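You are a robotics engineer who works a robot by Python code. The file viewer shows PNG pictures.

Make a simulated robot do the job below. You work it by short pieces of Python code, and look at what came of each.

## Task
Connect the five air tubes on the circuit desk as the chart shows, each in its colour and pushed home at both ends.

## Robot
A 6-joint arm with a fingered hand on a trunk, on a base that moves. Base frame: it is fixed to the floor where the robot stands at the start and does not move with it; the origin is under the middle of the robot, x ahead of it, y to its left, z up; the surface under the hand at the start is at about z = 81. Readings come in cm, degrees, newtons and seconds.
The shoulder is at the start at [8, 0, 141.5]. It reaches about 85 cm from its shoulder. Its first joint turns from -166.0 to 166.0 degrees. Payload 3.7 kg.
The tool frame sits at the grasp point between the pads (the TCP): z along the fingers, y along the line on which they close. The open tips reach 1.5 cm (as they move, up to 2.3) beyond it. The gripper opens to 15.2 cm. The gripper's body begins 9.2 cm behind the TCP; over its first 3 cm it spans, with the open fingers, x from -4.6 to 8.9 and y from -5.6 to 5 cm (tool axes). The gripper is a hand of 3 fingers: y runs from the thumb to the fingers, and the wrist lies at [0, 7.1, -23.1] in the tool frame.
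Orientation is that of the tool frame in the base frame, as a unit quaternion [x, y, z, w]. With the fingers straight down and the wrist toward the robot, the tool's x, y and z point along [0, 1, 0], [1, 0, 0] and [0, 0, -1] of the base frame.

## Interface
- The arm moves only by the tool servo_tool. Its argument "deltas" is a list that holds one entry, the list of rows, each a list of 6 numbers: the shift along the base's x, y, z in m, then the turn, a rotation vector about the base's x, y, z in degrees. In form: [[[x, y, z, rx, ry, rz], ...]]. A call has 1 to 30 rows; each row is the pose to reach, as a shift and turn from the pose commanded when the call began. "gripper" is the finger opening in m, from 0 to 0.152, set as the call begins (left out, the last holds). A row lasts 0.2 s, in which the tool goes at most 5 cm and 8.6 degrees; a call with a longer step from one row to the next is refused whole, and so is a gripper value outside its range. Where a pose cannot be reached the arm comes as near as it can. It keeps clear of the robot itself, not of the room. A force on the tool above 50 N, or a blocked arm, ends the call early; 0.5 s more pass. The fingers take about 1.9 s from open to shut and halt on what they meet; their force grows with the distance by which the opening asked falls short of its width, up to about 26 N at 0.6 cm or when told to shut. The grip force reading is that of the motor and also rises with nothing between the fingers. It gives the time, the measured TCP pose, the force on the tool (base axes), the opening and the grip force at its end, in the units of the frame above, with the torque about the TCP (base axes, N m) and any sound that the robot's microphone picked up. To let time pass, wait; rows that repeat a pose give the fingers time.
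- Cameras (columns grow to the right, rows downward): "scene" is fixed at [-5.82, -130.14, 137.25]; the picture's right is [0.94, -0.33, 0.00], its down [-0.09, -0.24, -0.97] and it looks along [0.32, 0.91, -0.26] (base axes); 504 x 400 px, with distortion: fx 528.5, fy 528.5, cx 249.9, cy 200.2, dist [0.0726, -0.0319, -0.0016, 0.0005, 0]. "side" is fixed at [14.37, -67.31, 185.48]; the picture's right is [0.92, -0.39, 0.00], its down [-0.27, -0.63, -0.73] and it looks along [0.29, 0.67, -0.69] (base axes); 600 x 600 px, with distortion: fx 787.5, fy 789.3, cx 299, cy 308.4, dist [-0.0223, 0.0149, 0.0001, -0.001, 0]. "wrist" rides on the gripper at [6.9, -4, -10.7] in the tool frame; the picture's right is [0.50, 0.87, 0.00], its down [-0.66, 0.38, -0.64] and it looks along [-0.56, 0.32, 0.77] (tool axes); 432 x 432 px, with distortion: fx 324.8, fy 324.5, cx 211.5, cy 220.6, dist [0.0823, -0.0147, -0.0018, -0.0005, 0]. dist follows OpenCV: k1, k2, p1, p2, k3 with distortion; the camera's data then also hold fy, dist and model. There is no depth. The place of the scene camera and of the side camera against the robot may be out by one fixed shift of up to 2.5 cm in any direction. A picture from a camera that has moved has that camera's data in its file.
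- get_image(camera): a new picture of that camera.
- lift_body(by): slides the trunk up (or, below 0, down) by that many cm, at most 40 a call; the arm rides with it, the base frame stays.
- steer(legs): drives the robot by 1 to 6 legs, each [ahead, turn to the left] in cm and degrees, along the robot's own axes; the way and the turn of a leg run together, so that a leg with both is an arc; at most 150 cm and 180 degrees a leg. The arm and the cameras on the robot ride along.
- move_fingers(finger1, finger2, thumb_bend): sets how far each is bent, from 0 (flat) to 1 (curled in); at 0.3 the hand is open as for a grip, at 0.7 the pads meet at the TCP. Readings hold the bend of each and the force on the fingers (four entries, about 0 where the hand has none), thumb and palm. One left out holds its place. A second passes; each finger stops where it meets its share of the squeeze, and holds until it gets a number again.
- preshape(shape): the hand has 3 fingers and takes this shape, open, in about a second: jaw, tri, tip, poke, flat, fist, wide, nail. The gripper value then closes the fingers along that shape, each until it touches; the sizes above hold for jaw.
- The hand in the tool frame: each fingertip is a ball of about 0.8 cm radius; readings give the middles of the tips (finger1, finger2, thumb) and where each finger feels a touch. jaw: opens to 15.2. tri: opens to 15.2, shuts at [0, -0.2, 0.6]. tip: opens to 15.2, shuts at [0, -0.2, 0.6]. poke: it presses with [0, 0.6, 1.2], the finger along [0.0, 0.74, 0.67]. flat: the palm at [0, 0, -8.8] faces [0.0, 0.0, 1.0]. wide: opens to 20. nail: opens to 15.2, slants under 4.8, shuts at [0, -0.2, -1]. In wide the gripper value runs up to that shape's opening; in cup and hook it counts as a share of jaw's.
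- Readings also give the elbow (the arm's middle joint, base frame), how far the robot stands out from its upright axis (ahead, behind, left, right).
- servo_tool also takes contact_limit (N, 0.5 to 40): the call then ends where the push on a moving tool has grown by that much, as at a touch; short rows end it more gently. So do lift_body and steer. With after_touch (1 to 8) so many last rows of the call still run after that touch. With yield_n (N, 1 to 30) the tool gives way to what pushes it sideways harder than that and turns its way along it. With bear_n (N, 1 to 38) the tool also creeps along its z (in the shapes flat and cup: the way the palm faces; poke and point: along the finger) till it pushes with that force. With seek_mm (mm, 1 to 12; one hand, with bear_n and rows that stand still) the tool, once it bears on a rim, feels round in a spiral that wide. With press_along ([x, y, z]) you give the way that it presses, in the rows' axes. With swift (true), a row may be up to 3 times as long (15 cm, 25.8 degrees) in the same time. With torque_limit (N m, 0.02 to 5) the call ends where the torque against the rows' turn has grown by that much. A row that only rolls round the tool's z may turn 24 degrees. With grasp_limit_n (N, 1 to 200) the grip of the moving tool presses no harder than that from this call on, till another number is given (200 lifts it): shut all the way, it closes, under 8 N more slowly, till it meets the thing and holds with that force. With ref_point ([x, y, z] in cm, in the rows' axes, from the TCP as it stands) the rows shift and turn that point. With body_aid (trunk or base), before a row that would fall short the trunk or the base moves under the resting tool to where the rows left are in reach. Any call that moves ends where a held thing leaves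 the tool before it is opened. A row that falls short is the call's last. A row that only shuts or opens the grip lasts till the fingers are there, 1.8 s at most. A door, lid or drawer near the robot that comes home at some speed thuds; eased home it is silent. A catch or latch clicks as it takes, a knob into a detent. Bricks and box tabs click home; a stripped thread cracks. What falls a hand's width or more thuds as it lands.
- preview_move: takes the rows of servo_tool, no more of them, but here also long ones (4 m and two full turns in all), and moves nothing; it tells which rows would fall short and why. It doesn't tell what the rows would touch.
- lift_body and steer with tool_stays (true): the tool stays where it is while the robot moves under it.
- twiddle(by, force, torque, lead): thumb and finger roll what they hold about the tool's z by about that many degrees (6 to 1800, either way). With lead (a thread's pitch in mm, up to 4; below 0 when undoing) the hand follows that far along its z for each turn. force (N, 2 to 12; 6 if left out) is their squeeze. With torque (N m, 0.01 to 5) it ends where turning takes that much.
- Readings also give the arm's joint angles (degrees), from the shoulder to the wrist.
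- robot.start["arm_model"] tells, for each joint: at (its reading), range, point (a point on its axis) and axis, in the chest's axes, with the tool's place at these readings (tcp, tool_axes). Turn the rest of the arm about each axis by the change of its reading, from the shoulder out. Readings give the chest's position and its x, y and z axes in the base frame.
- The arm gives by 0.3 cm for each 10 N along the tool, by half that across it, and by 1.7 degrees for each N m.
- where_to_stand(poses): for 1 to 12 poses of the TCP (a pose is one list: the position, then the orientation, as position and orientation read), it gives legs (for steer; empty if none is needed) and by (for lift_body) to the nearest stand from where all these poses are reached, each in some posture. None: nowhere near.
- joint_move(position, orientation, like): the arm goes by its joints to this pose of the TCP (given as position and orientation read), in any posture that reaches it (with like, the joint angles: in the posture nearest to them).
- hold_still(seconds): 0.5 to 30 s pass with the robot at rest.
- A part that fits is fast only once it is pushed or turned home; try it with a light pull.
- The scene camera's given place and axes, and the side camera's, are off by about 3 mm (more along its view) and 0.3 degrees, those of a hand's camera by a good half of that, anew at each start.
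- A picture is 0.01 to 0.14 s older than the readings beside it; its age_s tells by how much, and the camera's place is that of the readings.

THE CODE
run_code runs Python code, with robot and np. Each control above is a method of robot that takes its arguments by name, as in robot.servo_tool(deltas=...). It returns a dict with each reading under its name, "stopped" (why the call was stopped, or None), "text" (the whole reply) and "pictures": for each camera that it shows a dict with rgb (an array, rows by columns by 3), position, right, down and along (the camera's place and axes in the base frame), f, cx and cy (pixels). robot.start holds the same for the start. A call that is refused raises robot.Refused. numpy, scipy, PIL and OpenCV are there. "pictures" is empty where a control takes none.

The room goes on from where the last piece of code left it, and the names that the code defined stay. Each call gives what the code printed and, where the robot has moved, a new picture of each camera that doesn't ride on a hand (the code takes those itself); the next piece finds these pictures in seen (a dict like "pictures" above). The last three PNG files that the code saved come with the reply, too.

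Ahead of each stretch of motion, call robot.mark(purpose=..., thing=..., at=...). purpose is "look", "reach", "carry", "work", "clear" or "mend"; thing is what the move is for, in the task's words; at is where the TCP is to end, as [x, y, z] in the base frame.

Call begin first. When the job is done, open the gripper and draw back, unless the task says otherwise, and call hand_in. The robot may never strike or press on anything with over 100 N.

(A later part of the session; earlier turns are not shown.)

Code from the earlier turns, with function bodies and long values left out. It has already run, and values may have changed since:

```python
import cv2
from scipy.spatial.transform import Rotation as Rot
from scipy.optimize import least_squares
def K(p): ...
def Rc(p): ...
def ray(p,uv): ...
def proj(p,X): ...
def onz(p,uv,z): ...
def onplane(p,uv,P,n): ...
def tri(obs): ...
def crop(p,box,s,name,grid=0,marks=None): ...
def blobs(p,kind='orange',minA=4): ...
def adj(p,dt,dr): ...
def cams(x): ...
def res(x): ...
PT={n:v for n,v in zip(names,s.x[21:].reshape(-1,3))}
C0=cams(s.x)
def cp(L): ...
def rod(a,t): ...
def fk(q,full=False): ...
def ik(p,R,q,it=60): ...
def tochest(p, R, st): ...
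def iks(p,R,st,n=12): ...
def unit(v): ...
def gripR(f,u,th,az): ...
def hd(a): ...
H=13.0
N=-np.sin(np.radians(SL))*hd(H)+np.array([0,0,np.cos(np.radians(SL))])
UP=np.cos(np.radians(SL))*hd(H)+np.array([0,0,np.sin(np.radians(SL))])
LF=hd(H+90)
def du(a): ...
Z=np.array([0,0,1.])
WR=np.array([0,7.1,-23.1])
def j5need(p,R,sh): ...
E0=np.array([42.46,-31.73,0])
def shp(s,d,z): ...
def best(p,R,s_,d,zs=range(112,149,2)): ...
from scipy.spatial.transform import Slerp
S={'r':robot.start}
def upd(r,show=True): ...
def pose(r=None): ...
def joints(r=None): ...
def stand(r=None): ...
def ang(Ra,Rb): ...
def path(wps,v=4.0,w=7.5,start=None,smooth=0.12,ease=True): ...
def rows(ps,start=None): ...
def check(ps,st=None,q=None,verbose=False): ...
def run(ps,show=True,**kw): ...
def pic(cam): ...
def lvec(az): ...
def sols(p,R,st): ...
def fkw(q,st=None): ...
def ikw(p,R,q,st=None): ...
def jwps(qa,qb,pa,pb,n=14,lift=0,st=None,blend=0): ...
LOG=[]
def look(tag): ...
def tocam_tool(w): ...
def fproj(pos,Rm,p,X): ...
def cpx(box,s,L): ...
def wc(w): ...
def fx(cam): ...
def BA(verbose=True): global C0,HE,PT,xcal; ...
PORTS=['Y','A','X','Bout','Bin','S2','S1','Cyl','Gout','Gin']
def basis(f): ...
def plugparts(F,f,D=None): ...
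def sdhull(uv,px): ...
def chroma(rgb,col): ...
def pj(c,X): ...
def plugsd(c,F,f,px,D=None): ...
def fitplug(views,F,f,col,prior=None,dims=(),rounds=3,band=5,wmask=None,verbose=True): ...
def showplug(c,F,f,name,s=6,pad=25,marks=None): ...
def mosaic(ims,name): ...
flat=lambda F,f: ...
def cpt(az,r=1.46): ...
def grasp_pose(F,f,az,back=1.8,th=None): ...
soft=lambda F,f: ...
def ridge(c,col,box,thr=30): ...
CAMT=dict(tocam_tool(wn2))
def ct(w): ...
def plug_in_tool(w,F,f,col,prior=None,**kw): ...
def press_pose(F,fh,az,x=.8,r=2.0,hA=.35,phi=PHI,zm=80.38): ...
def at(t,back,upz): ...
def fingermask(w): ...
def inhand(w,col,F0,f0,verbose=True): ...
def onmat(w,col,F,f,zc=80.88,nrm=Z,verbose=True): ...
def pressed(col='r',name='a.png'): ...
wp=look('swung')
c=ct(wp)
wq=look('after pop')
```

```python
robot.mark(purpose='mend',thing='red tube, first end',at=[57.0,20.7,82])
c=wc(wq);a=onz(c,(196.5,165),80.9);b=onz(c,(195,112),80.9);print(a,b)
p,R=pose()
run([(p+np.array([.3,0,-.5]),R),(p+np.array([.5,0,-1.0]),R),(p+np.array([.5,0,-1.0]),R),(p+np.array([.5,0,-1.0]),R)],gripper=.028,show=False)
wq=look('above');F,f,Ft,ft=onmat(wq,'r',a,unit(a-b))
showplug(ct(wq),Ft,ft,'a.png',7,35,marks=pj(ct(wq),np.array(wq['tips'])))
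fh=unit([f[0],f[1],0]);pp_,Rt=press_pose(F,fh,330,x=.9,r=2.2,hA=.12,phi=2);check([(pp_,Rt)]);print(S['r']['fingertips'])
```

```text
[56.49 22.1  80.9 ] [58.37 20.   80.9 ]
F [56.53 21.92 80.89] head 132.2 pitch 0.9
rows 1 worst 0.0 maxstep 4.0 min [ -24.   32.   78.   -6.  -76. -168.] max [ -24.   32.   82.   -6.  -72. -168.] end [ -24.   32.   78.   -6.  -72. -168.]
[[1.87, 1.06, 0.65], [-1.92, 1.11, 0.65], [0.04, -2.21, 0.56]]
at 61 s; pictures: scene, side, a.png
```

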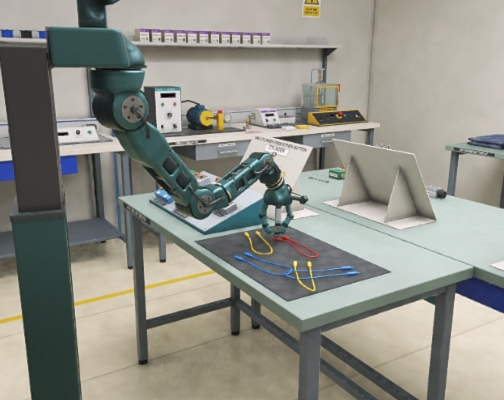

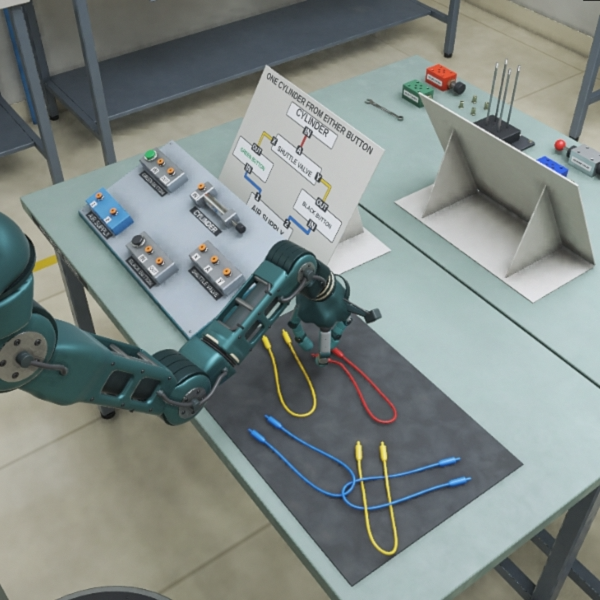

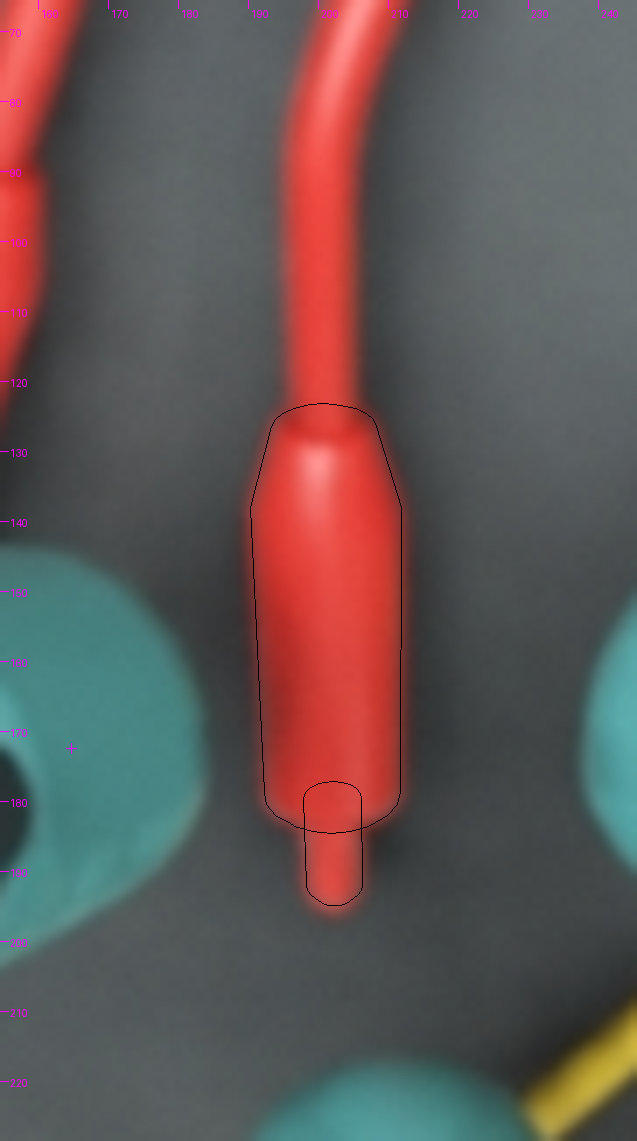

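```python
FRb,fRb,_,_=onmat(LOG[-2],'r',[59.9,22.5,80.9],hd(108))
for r_ in(2.2,1.9,1.7,1.55):
    th=pp_+Rt@np.array([0,-r_,.6]);d=th-FRb;print(r_,np.linalg.norm((d-(d@fRb)*fRb)[:2]).round(2),(d@fRb).round(2))
```

```text
F [60.15 22.79 81.03] head 107.7 pitch 2.2
2.2 0.99 -1.11
1.9 1.29 -1.08
1.7 1.49 -1.06
1.55 1.64 -1.04
at 61 s; pictures: none, as the robot has not moved
```

```python
upd(robot.move_fingers(thumb_bend=.655),False);print(S['r']['fingertips'])
p,R=pose();Rh=Slerp([0,1],Rot.from_matrix([R,Rt]));pp_=pp_+(p-wq['tcp'][0])
ps=[(p+(pp_+1.4*Z-p)*t,Rh(t).as_matrix()) for t in(.5,1)]+[(pp_+z*Z,Rt) for z in(1.0,.6,.3,.1,-.1,-.3,-.45)]
run(ps,contact_limit=3)
Ft,ft=pressed()
```

```text
[[1.87, 1.06, 0.65], [-1.92, 1.11, 0.65], [-0.04, -1.73, 0.61]]
{'stopped': "stopped in row 9: the force on the tool changed by as much as was asked; the commanded pose now lies on the row's line, as far along as the tool got", 'time': 63.9, 'position': [57.44, 21.06, 82.22], 'wrist_force': [-0.7, 0.0, 0.1], 'moment': [0.07, 0.0, -0.01], 'finger_gap': 1.94, 'grasp_force': 0.0, 'bend': [0.63, 0.63, 0.65], 'finger forces': [0.1, 0.5, 0.0, 0.0, 0.0, 0.0], 'fingertips': [[1.87, 1.06, 0.65], [-1.92, 1.11, 0.65], [-0.04, -1.73, 0.61]], 'joint angles': [-23.6, 32.8, 0.0, 77.3, -6.0, -71.7, -168.2]}
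  > touch: [-, [-1.69, 1.14, 1.5], -]
  > joints allow a turn about the tool's z of: [100.0, 0.0]
  > stopped in row 9: the force on the tool changed by as much as was asked; the commanded pose now lies on the row's line, as far along as the tool got
[-1.14  0.85  1.47] pitch -19.5 yaw -5.0
  ahead -2.53 left 1.68 h 0.96
  ahead 0.78 left -0.17 h 1.07
  ahead -2.27 left -1.69 h 1.00
at 64 s; pictures: scene, side, a.png
```

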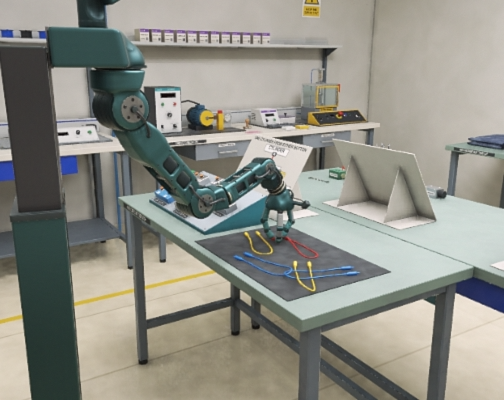

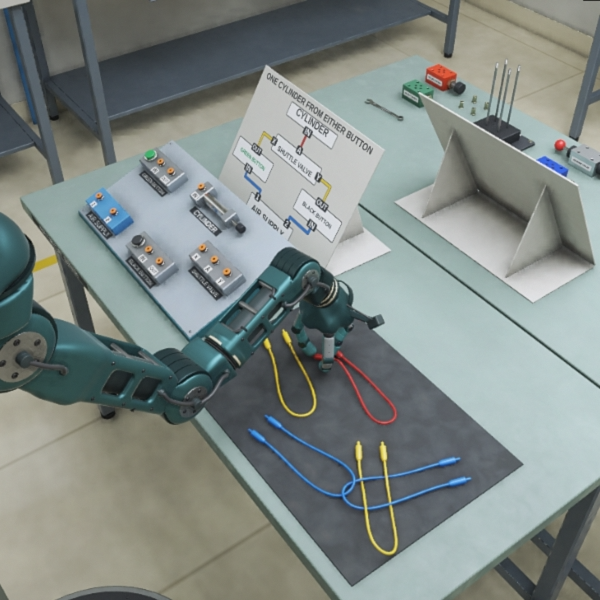

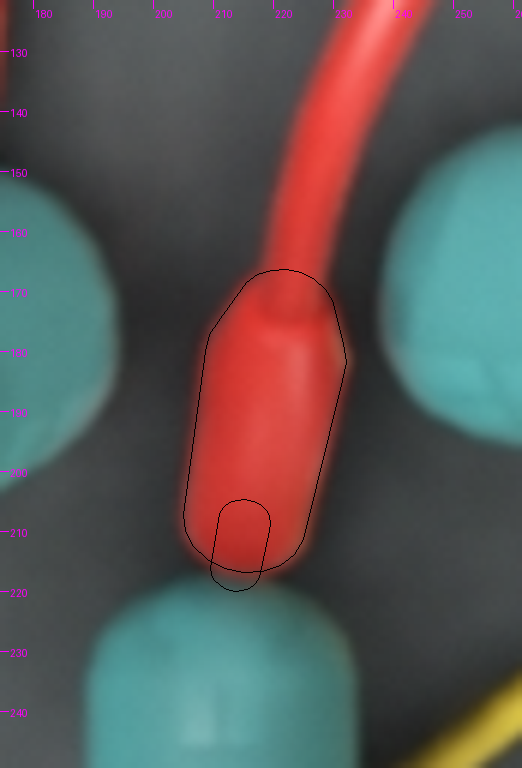

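```python
upd(robot.move_fingers(finger1=.73,thumb_bend=.68))
wa=look('pinched')
robot.mark(purpose='carry',thing='red tube, first end',at=[45,45.7,92])
upd(robot.servo_tool(deltas=[[[0,0,z/100,0,0,0] for z in(.6,1.5,2.5)]]))
upd(robot.move_fingers(finger2=.69))
wp=look('swung');c=ct(wp)
mosaic([crop(wa,(170,130,255,250),6,None,10),crop(wp,(170,130,255,250),6,None,10)],'a.png')
```

```text
{'stopped': None, 'time': 65.2, 'position': [57.48, 21.03, 82.25], 'wrist_force': [0.6, 0.2, 1.2], 'moment': [0.0, 0.05, 0.01], 'finger_gap': 0.66, 'grasp_force': 6.9, 'bend': [0.68, 0.63, 0.69], 'finger forces': [6.0, 1.3, 0.0, 0.0, 6.2, 0.0], 'fingertips': [[1.15, 0.56, 0.61], [-1.93, 1.05, 0.58], [0.02, -1.28, 0.77]], 'joint angles': [-23.6, 32.8, 0.0, 77.3, -6.0, -71.7, -168.2]}
  > mean force: [0.24, -0.32, 1.19]
  > touch: [[0.87, 0.02, 0.58], [-1.69, 1.11, 1.43], [0.35, -0.65, 0.69]]
{'stopped': None, 'time': 66.2, 'position': [57.52, 21.01, 84.51], 'wrist_force': [0.7, 0.2, -0.2], 'moment': [0.01, 0.03, -0.03], 'finger_gap': 0.65, 'grasp_force': 6.3, 'bend': [0.69, 0.63, 0.67], 'finger forces': [5.8, 0.3, 0.0, 0.0, 6.4, 0.1], 'fingertips': [[1.07, 0.61, 0.54], [-1.85, 1.1, 0.6], [-0.05, -1.33, 0.6]], 'joint angles': [-23.7, 33.6, 0.0, 80.8, -6.0, -76.0, -168.6]}
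  > touch: [[0.62, 0.03, 0.55], [-1.78, 0.57, 1.31], [0.16, -0.79, 0.65]]
  > joints allow a turn about the tool's z of: [110.0, 0.0]
{'stopped': None, 'time': 67.5, 'position': [57.52, 21.02, 84.52], 'wrist_force': [0.0, -0.6, -1.1], 'moment': [-0.01, -0.01, -0.03], 'finger_gap': 0.79, 'grasp_force': 4.4, 'bend': [0.68, 0.66, 0.68], 'finger forces': [3.2, 2.6, 0.0, 0.0, 3.1, 0.1], 'fingertips': [[1.07, 0.61, 0.54], [-1.21, 0.75, 0.76], [-0.02, -1.52, 0.7]], 'joint angles': [-23.7, 33.6, 0.0, 80.8, -6.0, -76.0, -168.6]}
  > mean force: [-0.08, -0.07, -0.28]
  > touch: [[0.66, -0.02, 0.75], [-1.08, 0.51, 1.58], [0.24, -0.87, 0.7]]
at 68 s; pictures: scene, side, a.png
```

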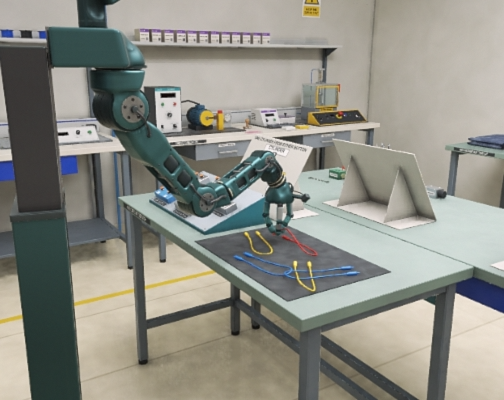

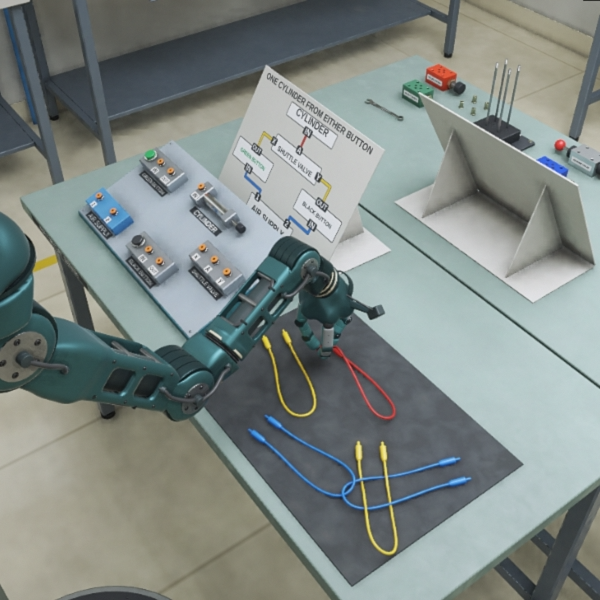

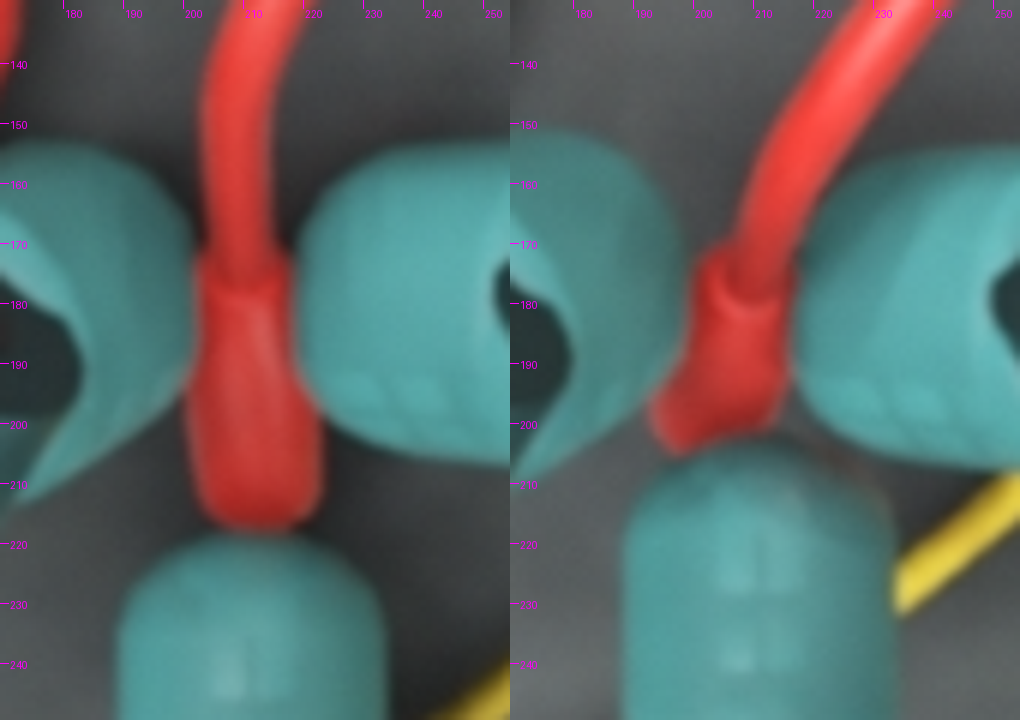

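```python
upd(robot.move_fingers(finger1=.75,thumb_bend=.688))
wp=look('firm');c=ct(wp)
crop(wp,(175,140,245,225),10,'a.png',5,marks=pj(c,np.array(wp['tips'])));crop(pic('scene'),(260,215,295,245),26,'c.png',5)
```

```text
{'stopped': None, 'time': 68.6, 'position': [57.52, 21.02, 84.51], 'wrist_force': [0.6, -0.3, -0.7], 'moment': [-0.02, -0.06, 0.01], 'finger_gap': 0.6, 'grasp_force': 14.7, 'bend': [0.68, 0.66, 0.68], 'finger forces': [10.2, 7.8, 0.0, 0.1, 12.1, 0.1], 'fingertips': [[1.07, 0.61, 0.54], [-1.21, 0.75, 0.76], [-0.01, -1.28, 0.61]], 'joint angles': [-23.7, 33.6, 0.0, 80.8, -6.0, -76.0, -168.6]}
  > mean force: [-0.04, 0.11, -0.03]
  > touch: [[0.68, 0.06, 0.6], [-1.11, 0.52, 1.69], [0.27, -0.79, 0.71]]
at 69 s; pictures: scene, side, a.png, c.png
```

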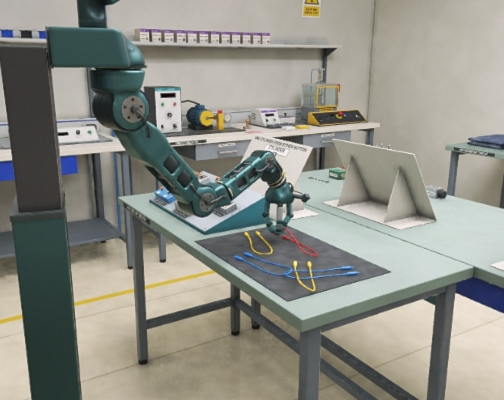

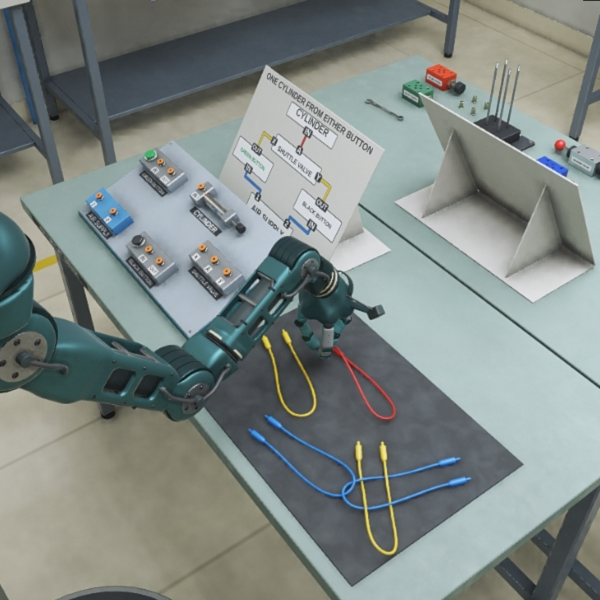

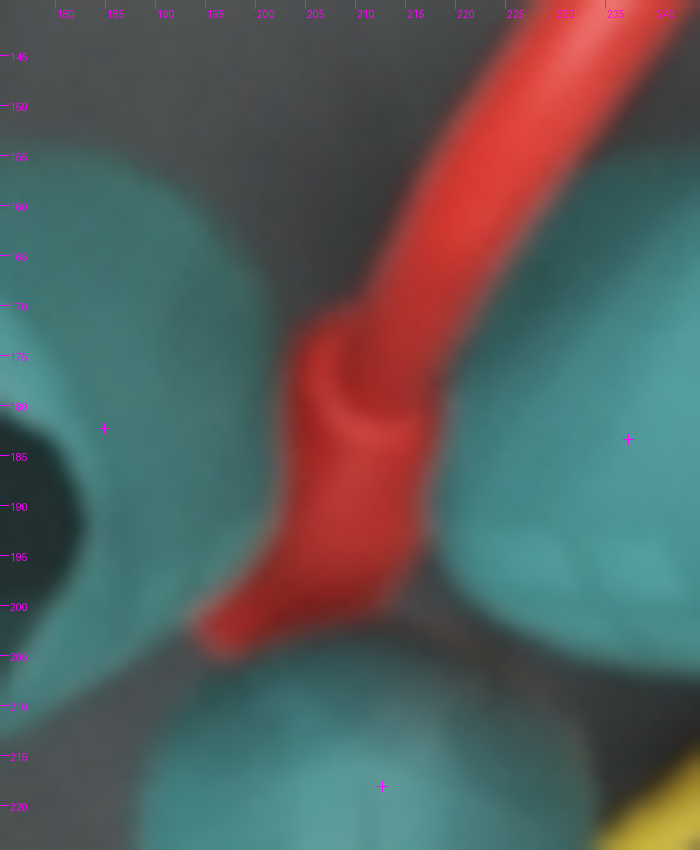

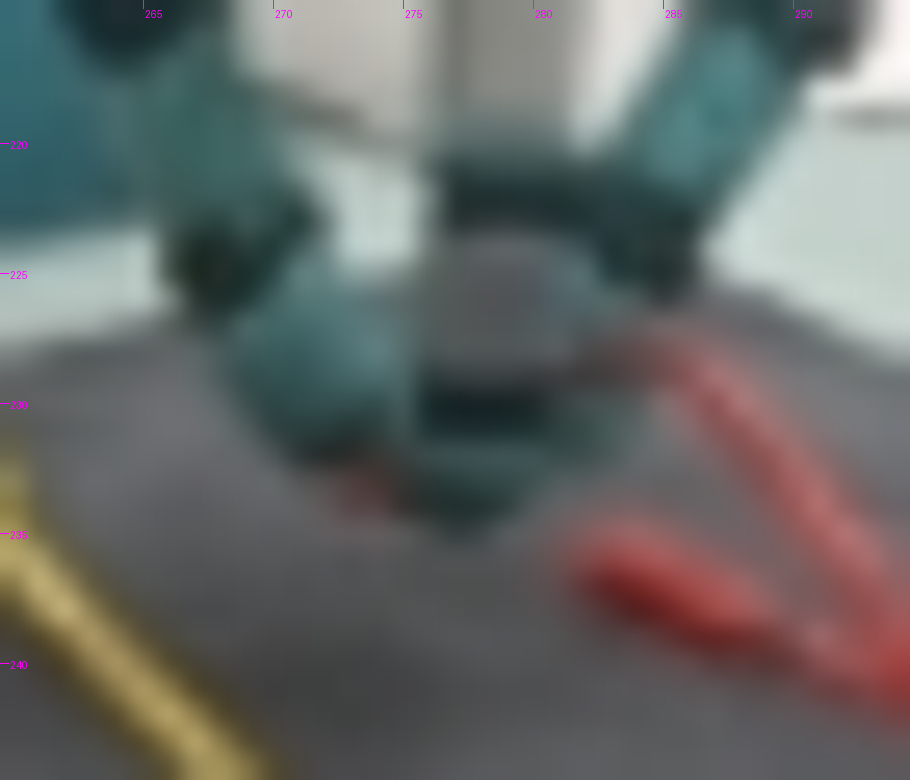

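```python
import re,ast
def touches(r=None):
    for ln in (r or S['r'])['text'].split('\n'):
        if ln.startswith('touch:'): return ast.literal_eval(re.sub(r'(?<=[\[ ])-(?=[,\]])','None',ln[6:].strip()))
def chroma(rgb,col):
    I=rgb.astype(float);R_,G,B=I[...,0],I[...,1],I[...,2];V=I.max(-1)+25
    if col=='r': return 200*(R_-np.maximum(G,B))/V
    if col=='y': return 200*(np.minimum(R_,G)-B)/V
    if col=='b': return 200*(B-np.maximum(R_,G))/V
def fingermask(w,k=3):
    I=w['rgb'].astype(int);t=((I[...,1]-I[...,0])>9)&((I[...,2]-I[...,0])>6)&((I[...,2]-I[...,1])<14)
    return (cv2.dilate(t.astype(np.uint8),np.ones((k,k),np.uint8))==0).astype(np.uint8)
def inhand(w,col,f0,L0=2.0,mid=None,verbose=True,extra=None):
    T=np.array(w['tips'])
    if mid is None: mid=(T[0]+T[2])/2
    def pr(F,f):
        d=mid-F;e=d-(d@f)*f;return np.r_[e/.03,(-d@f-L0)/.05]
    F,f=fitplug([ct(w)],mid+L0*unit(f0),f0,col,pr,wmask=[fingermask(w,5)],verbose=False,band=4)
    d=mid-F
    if verbose: print('F',F,'tip',F+.85*f,'theta %.1f az %.1f'%(np.degrees(np.arccos(f[2])),np.degrees(np.arctan2(f[1],f[0]))),'L %.2f'%(-d@f),'off',d-(d@f)*f)
    return F,f
def dirT(th,az): return np.sin(np.radians(th))*lvec(az)+np.cos(np.radians(th))*Z
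T=touches();mid=(np.array(T[0])+T[2])/2;print(mid)
for th in(45,55):
  for L0 in(1.9,2.2):
    Ft,ft=inhand(wp,'r',dirT(th,163),L0,mid)
showplug(ct(wp),Ft,ft,'a.png',10,18,marks=pj(ct(wp),np.array(T)))
A_=np.array(T[1])-Ft;print('A touch along',A_@ft,'radial',np.linalg.norm(A_-(A_@ft)*ft))
```

```text
[ 0.48 -0.36  0.66]
F [-1.15  0.09  2.02] tip [-1.78  0.27  2.56] theta 50.4 az 164.2 L 2.17 off [0.02 0.   0.02]
F [-1.19  0.11  2.07] tip [-1.82  0.29  2.62] theta 50.3 az 164.1 L 2.24 off [ 0.01 -0.    0.01]
F [-1.16  0.09  2.01] tip [-1.8   0.27  2.55] theta 51.0 az 164.3 L 2.18 off [ 0.01 -0.    0.01]
F [-1.45  0.03  1.81] tip [-2.17  0.19  2.24] theta 59.1 az 167.9 L 2.28 off [0.01 0.01 0.02]
A touch along -0.2588734385354889 radial 0.5475474947809358
at 69 s; pictures: a.png
```

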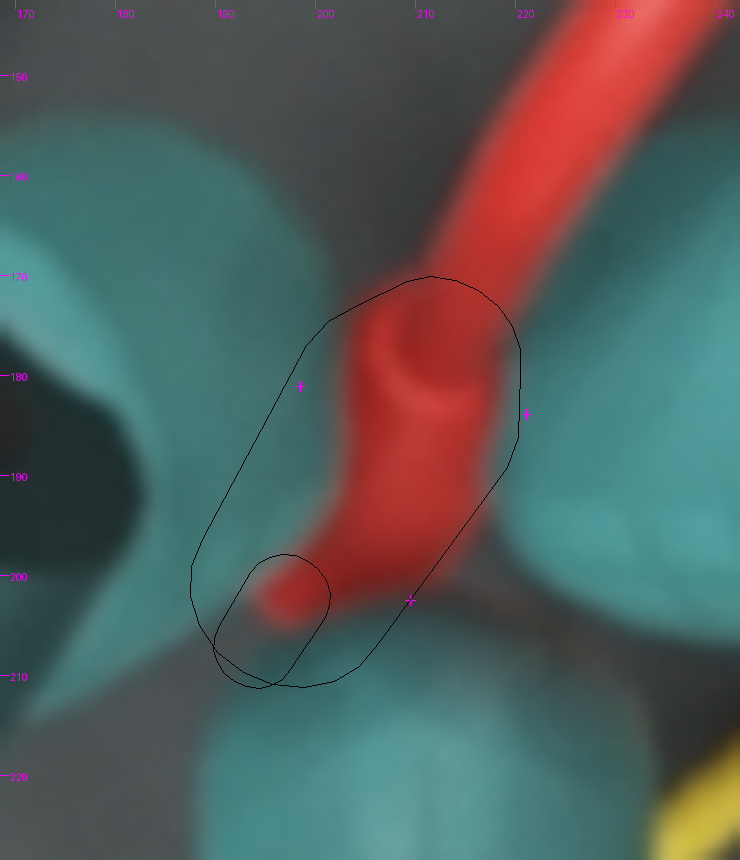

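```python
Ft,ft=inhand(wp,'r',dirT(48,163),2.15,mid)
DM=np.array([LF,UP,N])
def dk(X): return (np.atleast_2d(X)-PT['Y'])@DM.T
cs=C0['side']
def blk(pts,h=-.8):
    X=dk([onplane(cs,(80+x/7-.5,130+y/7-.5),PT['Y']+h*N,N) for x,y in pts]);print(X.round(1).tolist());return X
B={}
B['sup']=blk([(40,495),(160,400),(352,590),(222,688)]);B['grn']=blk([(415,205),(535,120),(732,297),(612,390)]);B['blk']=blk([(320,805),(450,708),(660,930),(530,1035)])
B['shu']=blk([(763,880),(893,770),(1135,1010),(1003,1120)]);B['cyl']=blk([(770,460),(893,362),(1095,580),(1015,640)])
print('buttons',dk([onplane(cs,(80+x/7-.5,130+y/7-.5),PT['Y']+0*N,N) for x,y in[(490,168),(402,770),(1125,688)]]))
BOX=[(np.r_[X[:,:2].min(0),-3.8],np.r_[X[:,:2].max(0),-.8]) for X in B.values()]
BOX.append((np.array([-3.9,-13.4,-30]),np.array([46,13.6,-3.72])))
DONE=set()
def handsph(tips=None):
    tips=np.array(tips or S['r']['fingertips']);sp=[]
    for t,az in zip(tips,(30,150,270)):
        r=t@lvec(az);e=lvec(az);dip=e*(r+1.6)+Z*(t[2]-2.4);pip=e*min(r+3.1,3.9+.5*r)+Z*-4.6;bs=e*3.9+Z*-9.2
        sp+=[(t,.95),((t+dip)/2,1),(dip,1.2),((dip+pip)/2,1),(pip,1.3),((pip+bs)/2,1.1),(bs,1.2)]
    sp+=[(np.array([0,0,-11.5]),4.5),(np.array([0,2.5,-16.]),4.2),(np.array([0,5,-20.]),4.2),(WR,5),(np.array([7.6,-4.4,-11.4]),1.9)]
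    return np.array([s_[0] for s_ in sp]),np.array([s_[1] for s_ in sp])
def clear(p,R,q,st=None,skip=(),tips=None,table=True):
    st=st or stand();Cn,Rr=handsph(tips);X=p+Cn@R.T
    _,_,pts,_=fk(q,True);Rz=rod([0,0,1],np.radians(st[2]));pts=pts@Rz.T+[st[0],st[1],st[3]]
    el=pts[2];X=np.vstack([X,[pts[4]+(el-pts[4])*t for t in(.25,.5,.75,1)],el+(pts[1]-el)*.25]);Rr=np.r_[Rr,5,5,5,6,6]
    D=dk(X);out=[]
    for i,(lo,hi) in enumerate(BOX):
        d=np.linalg.norm(np.maximum(np.maximum(lo-D,D-hi),0),axis=1)-Rr;out.append((d.min(),'box%d'%i,d.argmin()))
    obj=[(k,dk(PT[k])[0],.75,(2.8 if k in DONE else -.3)) for k in PORTS if k not in skip]+[('gbtn',np.array([42,7.2,0]),1.5,0),('bbtn',np.array([22.4,-7.9,0]),1.5,0)]
    for k,c,r,h in obj:
        e=np.maximum(np.linalg.norm(D[:,:2]-c[:2],axis=1)-r,0);d=np.hypot(e,np.maximum(D[:,2]-max(h,0),0))-Rr;out.append((d.min(),k,d.argmin()))
    if table:
        dep=(X-E0)@hd(H);d=np.hypot(np.maximum(-dep,0),np.maximum(X[:,2]-80.4,0))-Rr;out.append((d.min(),'table',d.argmin()))
        # chart: leaning board behind the desk
        c0=np.array([65.67,40.73,80.1]);cn=unit(np.cross(np.array([79.96,43.29,106.66])-c0,np.array([73.09,87.38,104.96])-np.array([79.96,43.29,106.66])));cn*=np.sign(-cn[0])
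        d=np.hypot(np.maximum((X-c0)@cn,0),np.maximum(39-X[:,1],0))-Rr;out.append((d.min(),'chart',d.argmin()))
    out.sort();return [(round(float(a),1),b,int(c)) for a,b,c in out[:3]]
def insR(ft,a):
    ut=unit(-Z-(-Z@ft)*ft);Mt=np.array([ft,ut,np.cross(ft,ut)]).T;u=du(a);Mw=np.array([-N,u,np.cross(-N,u)]).T
    return Mw@Mt.T
print(stand())
for a in(120,135,150,165,180,195):
    R=insR(ft,a);p=PT['A']-R@Ft
    for q in iks(p,R,stand()): print(a,q.round(),clear(p,R,q,skip=['A']))
```

```text
F [-1.19  0.09  2.09] tip [-1.81  0.27  2.64] theta 50.0 az 164.6 L 2.24 off [0.01 0.   0.01]
[[43.0, -10.6, -0.8], [43.1, -5.8, -0.8], [30.4, -5.6, -0.8], [30.5, -10.5, -0.8]]
[[43.2, 4.4, -0.8], [43.0, 9.1, -0.8], [30.5, 9.1, -0.8], [30.4, 4.4, -0.8]]
[[23.8, -10.7, -0.8], [23.6, -5.9, -0.8], [11.1, -6.0, -0.8], [11.0, -10.6, -0.8]]
[[10.1, -2.9, -0.8], [10.3, 2.0, -0.8], [-2.4, 1.8, -0.8], [-2.5, -2.8, -0.8]]
[[23.6, 6.1, -0.8], [23.7, 10.9, -0.8], [11.3, 10.0, -0.8], [11.4, 7.1, -0.8]]
buttons [[41.42  6.77 -0.  ]
 [21.89 -8.29 -0.  ]
 [ 6.41  8.07 -0.  ]]
(0.13, 0.08, np.float64(0.0), 126.44)
135 [ -75.   41.   46.  -90.  -66. -138.] [(0.5, 'box3', 7), (2.2, 'box2', 11), (2.4, 'X', 8)]
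150 [ -74.   28.   68.  -83.  -51. -155.] [(0.5, 'box3', 7), (2.4, 'X', 15), (2.8, 'Y', 0)]
150 [-74.  28.  68.  97.  51.  25.] [(0.5, 'box3', 7), (2.4, 'X', 15), (2.8, 'Y', 0)]
165 [-71.  19.  83. 112.  36.   4.] [(0.5, 'box3', 7), (2.5, 'X', 14), (2.7, 'Y', 0)]
180 [-65.  12.  93. -33. -25. 146.] [(0.5, 'box3', 7), (2.4, 'Y', 7), (2.5, 'X', 14)]
180 [-65.  12.  93. 147.  25. -34.] [(0.5, 'box3', 7), (2.4, 'Y', 7), (2.5, 'X', 14)]
195 [ -57.    9.   99. -163.   29.  -85.] [(0.5, 'box3', 7), (2.1, 'Y', 7), (2.5, 'X', 14)]
195 [-57.   9.  99.  17. -29.  95.] [(0.5, 'box3', 7), (2.1, 'Y', 7), (2.5, 'X', 14)]
at 69 s; pictures: none, as the robot has not moved
```

```python
def checkclear(ps,Q,Ft=None,ft=None,skip=(),tips=None,every=2):
    res=[(clear(p,R,q,skip=skip,tips=tips)[0],i) for i,((p,R),q) in enumerate(zip(ps,Q[1:])) if i%every==0 or i==len(ps)-1]
    print('clear',sorted(res)[:4])
    if Ft is not None: print('tip over ports plane',np.array([dk(p+R@(Ft+.85*ft))[0] for p,R in ps[::3]+ps[-1:]]).round(1).tolist())
Ri=insR(ft,150);tipT=Ft+.85*ft
hover=PT['A']+3.2*N+2.6*du(150)-Ri@tipT
qb,e=ikw(hover,Ri,[-74,28,68,-83,-51,-155]);print(qb,e)
p,R=pose();p1=p+np.array([-.5,1,4.5]);q1,e=ikw(p1,R,joints());
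W=[(p1,R)]+jwps(q1,qb,p1,hover,n=10,lift=3,blend=1);W[-1]=(hover,Ri)
ps=path(W,v=2.6,w=6);w_,Q=check(ps);checkclear(ps,Q,Ft,ft);print(np.array([p for p,R in ps])[::2])
print(robot.preview_move(deltas=[rows(ps)])['text'])
```

```text
[ -78.86   27.29   75.72  -79.22  -56.47 -163.08] 0.008196309880110846
rows 18 worst 0.0 maxstep 6.0 min [ -79.   27.   76.  -79.  -87. -172.] max [ -24.   36.   93.   -6.  -56. -163.] end [ -79.   27.   76.  -79.  -56. -163.]
clear [((3.3, 'table', 7), 0), ((3.7, 'Y', 7), 12), ((4.3, 'A', 7), 14), ((4.3, 'box3', 7), 10)]
tip over ports plane [[-20.2, 3.2, -8.4], [-16.9, 3.8, -3.4], [-11.3, 2.5, -0.2], [-5.9, 1.2, 1.9], [-0.9, -0.2, 2.8], [4.0, -1.7, 3.1], [5.8, -2.2, 3.2]]
[[57.43 21.21 85.36]
 [56.55 22.67 89.11]
 [54.09 26.19 91.47]
 [51.46 29.94 93.32]
 [48.96 33.5  94.52]
 [46.63 36.83 95.08]
 [44.42 39.98 95.13]
 [42.31 42.98 94.84]
 [40.53 45.52 94.46]]
every row is in reach
fingertips at the last pose, as now bent (base frame): [[40.8, 44.8, 94.8], [40.4, 45.8, 92.9], [41.2, 47.0, 94.8]]
at 69 s; pictures: scene, side
```

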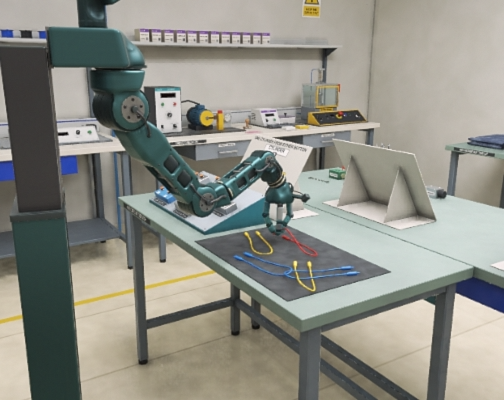

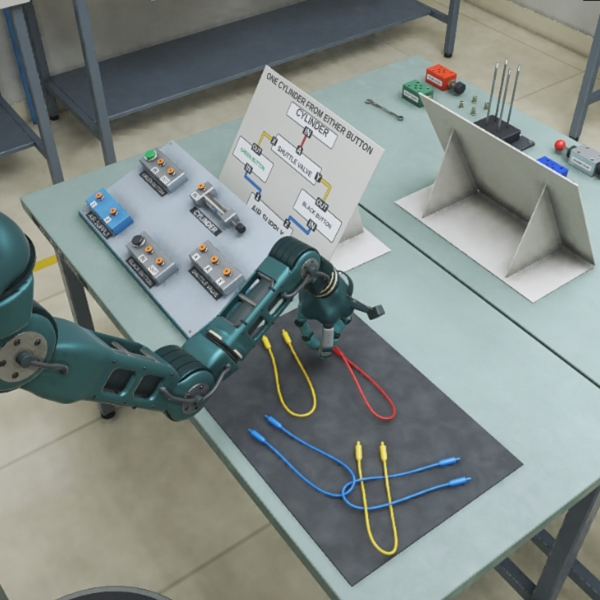

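```python
robot.mark(purpose='carry',thing='red tube, first end, to shuttle valve A',at=(PT['A']-Ri@Ft).round(1).tolist())
run(ps)
wh=look('hover A');c=wc(wh)
crop(wh,(90,40,340,290),4.5,'a.png',10,marks=pj(c,np.array([PT[k] for k in('Y','A','X')])))
p,R=pose();sd_=fx('side');crop(sd_,(170,210,250,290),12,'b.png',5,marks=pj(sd_,np.array([p+R@tipT,PT['A']])))
```

```text
{'stopped': None, 'time': 72.5, 'position': [40.25, 46.14, 94.4], 'wrist_force': [-0.6, -0.3, -1.0], 'moment': [0.02, 0.0, -0.01], 'finger_gap': 0.59, 'grasp_force': 14.7, 'bend': [0.68, 0.67, 0.68], 'finger forces': [10.7, 6.7, 0.0, 0.0, 11.7, 0.0], 'fingertips': [[1.07, 0.61, 0.54], [-1.21, 0.75, 0.76], [0.0, -1.2, 0.63]], 'joint angles': [-78.7, 27.6, 0.0, 75.3, -79.3, -56.3, -162.9]}
  > touch: [[0.64, 0.12, 0.7], [-1.14, 0.53, 1.67], [0.17, -0.76, 0.72]]
  > joints allow a turn about the tool's z of: [70.0, 0.0]
at 73 s; pictures: scene, side, a.png, b.png
```

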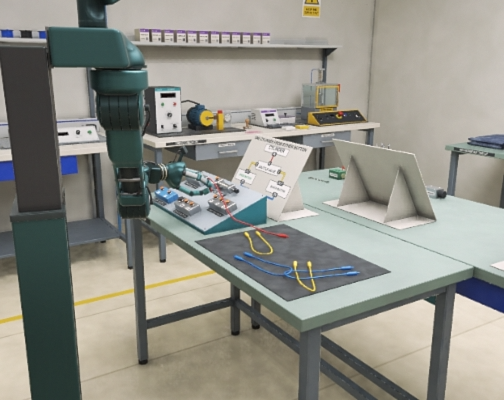

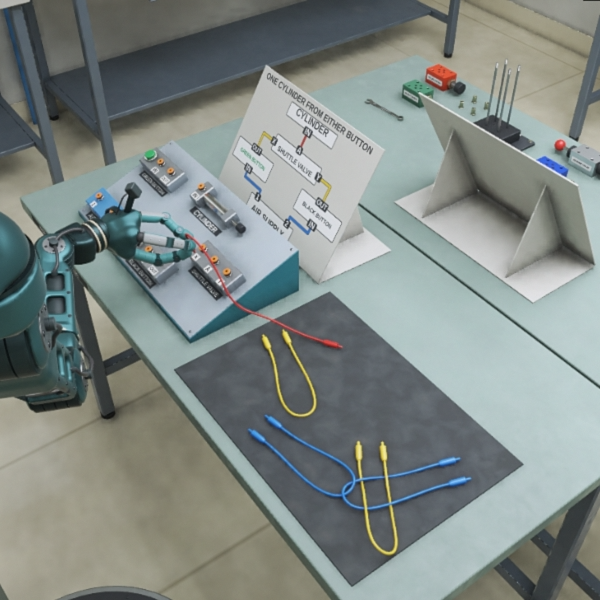

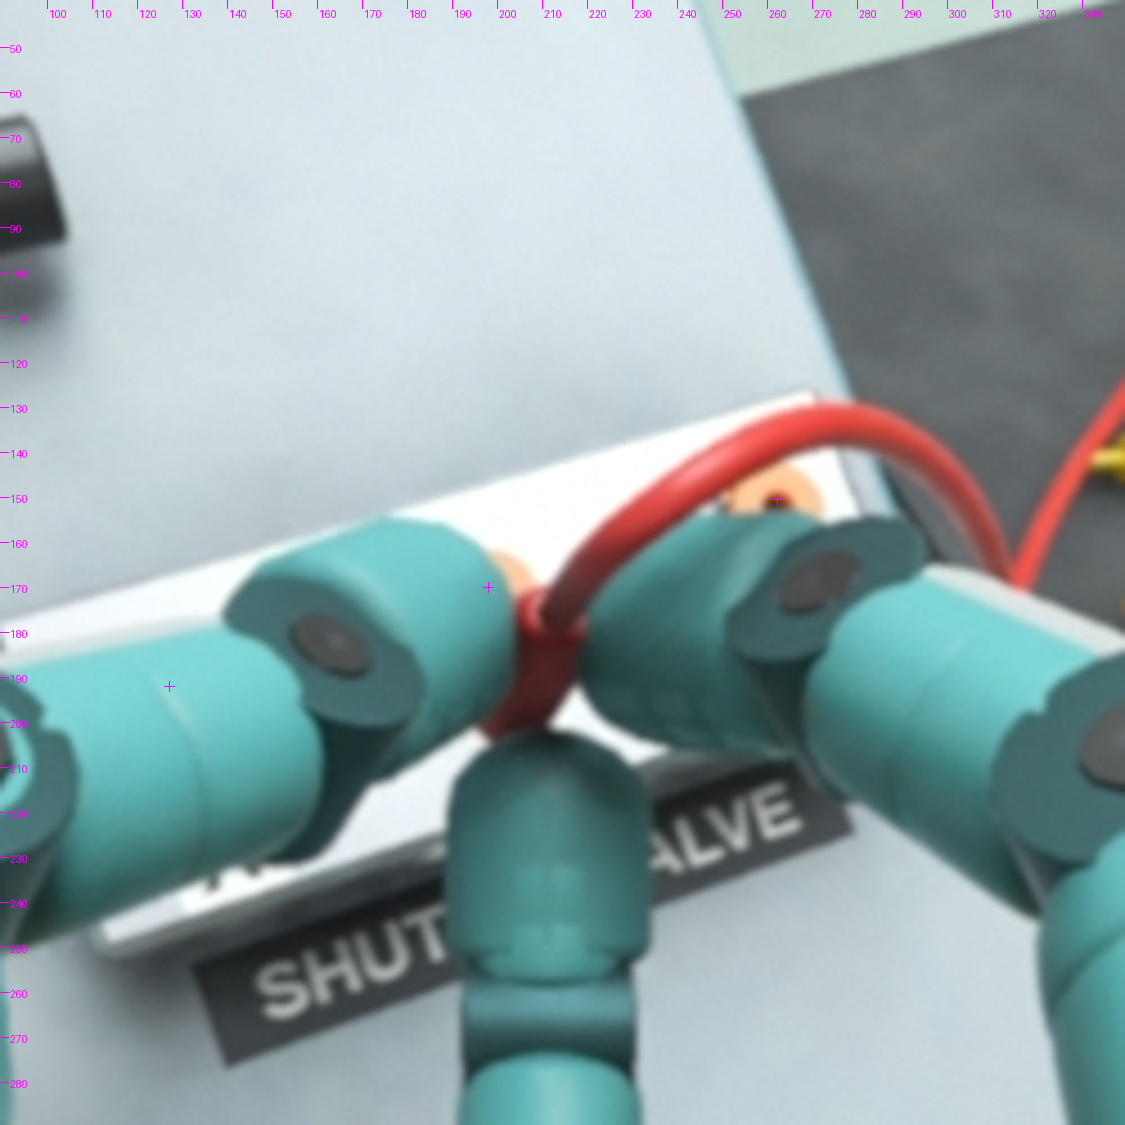

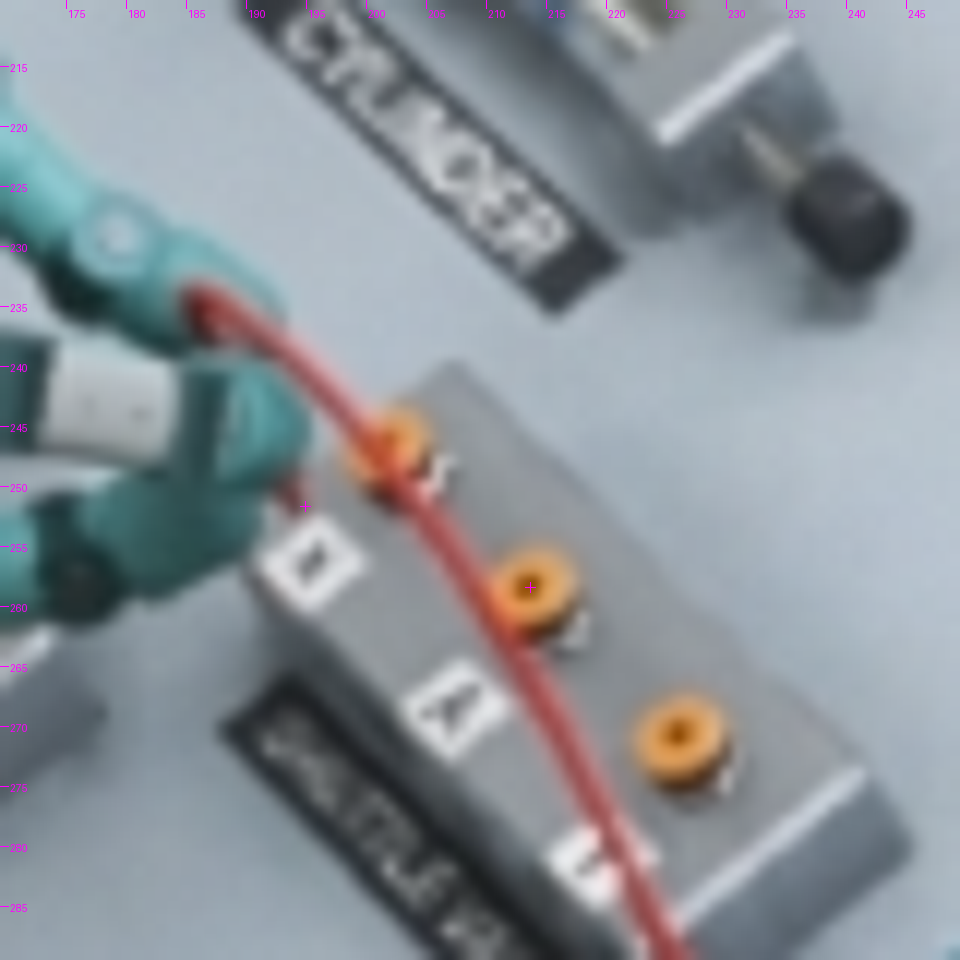

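```python
def tcp_est(w,obs=None):
    "best TCP position from its reading, the camera's reading and seen points"
    p,R=w['tcp'];pc=np.array(w['position'])-R@CAMT['position'];pm=(p+pc)/2
    if not obs: return pm
    c=ct(w)
    def res(x): return np.r_[(x-pm)/.1,np.concatenate([(pj(c,R.T@(PT[k]-x))[0]-uv)/.6 for k,uv in obs.items()])]
    x=least_squares(res,pm).x;print('tcp',p,'via cam',pc,'fit',x);return x
pe=tcp_est(wh,{'Y':(262.2,150.9)})
Ft,ft=inhand(wh,'r',ft,2.2,mid);tipT=Ft+.85*ft
p,R=pose();Ri=insR(ft,150)
tg=PT['A']+.6*N-Ri@tipT+(p-pe)
ps=path([(tg+1.3*N+.2*du(150),Ri),(tg,Ri)],v=1.2,w=2);check(ps)
run(ps)
def viewport(k,tipT,name='b.png'):
    w=look('at '+k);p,R=pose();pe=tcp_est(w);sd_=fx('side');sc_=fx('scene');u=pj(sd_,PT[k])[0].astype(int);v=pj(sc_,PT[k])[0].astype(int)
    M=np.array([pe+R@tipT,PT[k],PT[k]+.6*N]);print('tip-port (a,b,h)',(M[0]-M[1])@DM.T,pj(sd_,M).tolist())
    mosaic([crop(sd_,(u[0]-22,u[1]-24,u[0]+14,u[1]+12),18,None,5,marks=pj(sd_,M)),crop(sc_,(v[0]-12,v[1]-14,v[0]+8,v[1]+6),25,None,5,marks=pj(sc_,M)),crop(w,(175,150,245,235),7,None,10)],name)
    return w
w=viewport('A',tipT)
```

```text
tcp [40.25 46.14 94.4 ] via cam [40.18 46.11 94.38] fit [40.17 46.05 94.39]
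F [-1.1   0.02  2.1 ] tip [-1.73  0.16  2.65] theta 49.6 az 166.9 L 2.17 off [-0.03 -0.01 -0.04]
rows 6 worst 0.01 maxstep 2.0 min [ -79.   27.   73.  -79.  -56. -166.] max [ -74.   28.   76.  -76.  -51. -163.] end [ -74.   27.   73.  -78.  -51. -163.]
{'stopped': None, 'time': 74.3, 'position': [43.48, 45.44, 92.69], 'wrist_force': [0.5, -0.3, 0.0], 'moment': [0.0, 0.01, 0.01], 'finger_gap': 0.59, 'grasp_force': 14.9, 'bend': [0.68, 0.67, 0.68], 'finger forces': [10.8, 6.5, 0.1, 0.0, 11.7, 0.0], 'fingertips': [[1.07, 0.61, 0.54], [-1.19, 0.66, 0.76], [0.0, -1.2, 0.63]], 'joint angles': [-74.2, 27.4, 0.0, 72.7, -77.5, -51.1, -163.5]}
  > touch: [[0.7, 0.14, 0.69], [-1.16, 0.55, 1.72], [0.18, -0.74, 0.66]]
  > joints allow a turn about the tool's z of: [70.0, 0.0]
tip-port (a,b,h) [-0.01  0.08  0.56] [[212.9544134640292, 256.50341104969255], [213.66895079923984, 258.48942824028245], [212.5387638373969, 256.62555467658456]]
at 74 s; pictures: scene, side, b.png
```

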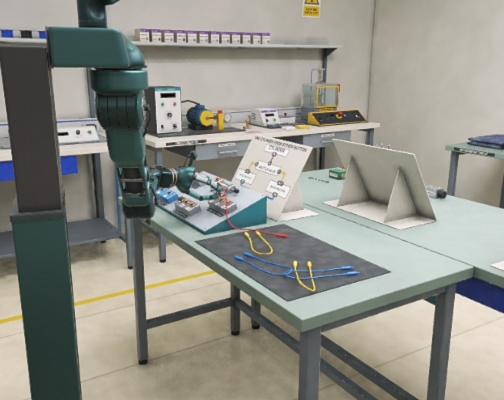

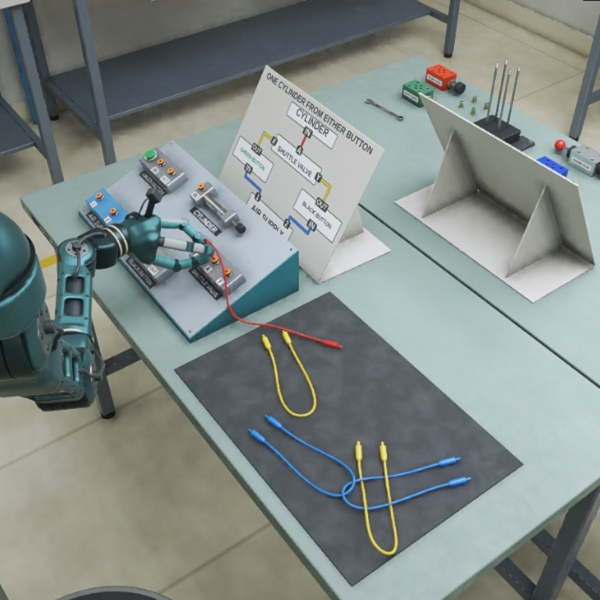

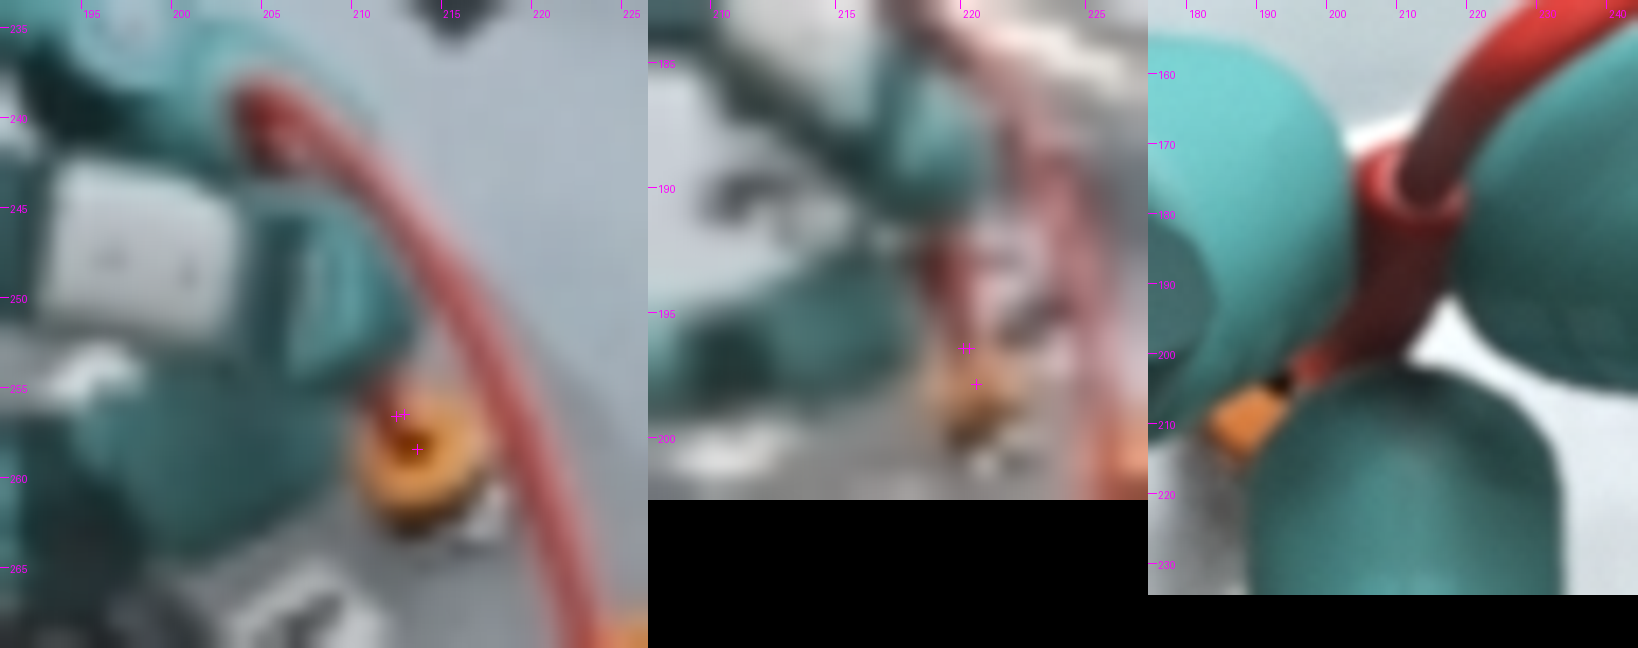

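```python
robot.mark(purpose='work',thing='red tube, first end, push home in A',at=(PT['A']-Ri@Ft).round(1).tolist())
p,R=pose();pA0=p.copy()
run([(p-d*N,R) for d in(.35,.6,.8,1.0,1.2,1.4,1.6,1.8)],contact_limit=9)
print('travel',(pose()[0]-p)@DM.T,'force',np.array(S['r']['wrist_force'])@DM.T)
w=viewport('A',tipT)
```

```text
{'stopped': "stopped in row 8: the force on the tool changed by as much as was asked; the commanded pose now lies on the row's line, as far along as the tool got", 'time': 76.6, 'position': [43.75, 45.38, 91.47], 'wrist_force': [-0.1, -1.2, -0.2], 'moment': [-0.01, -0.03, -0.01], 'finger_gap': 0.61, 'grasp_force': 3.3, 'bend': [0.71, 0.69, 0.67], 'finger forces': [3.9, 0.0, 0.0, 0.1, 2.0, 0.0], 'fingertips': [[0.59, 0.26, 0.4], [-0.94, 0.47, 0.49], [0.01, -1.72, 0.78]], 'joint angles': [-73.8, 27.7, 0.0, 69.6, -79.5, -50.2, -160.2]}
  > touch: [[0.41, -0.06, 1.09], -, [0.25, -1.16, 0.91]]
  > joints allow a turn about the tool's z of: [60.0, 0.0]
  > stopped in row 8: the force on the tool changed by as much as was asked; the commanded pose now lies on the row's line, as far along as the tool got
travel [-0.12 -0.18 -1.23] force [-1.15 -0.41 -0.06]
tip-port (a,b,h) [-0.12  0.   -0.67] [[215.26283277951273, 260.86409361673304], [213.66895079923984, 258.48942824028245], [212.5387638373969, 256.62555467658456]]
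at 77 s; pictures: scene, side, b.png
```

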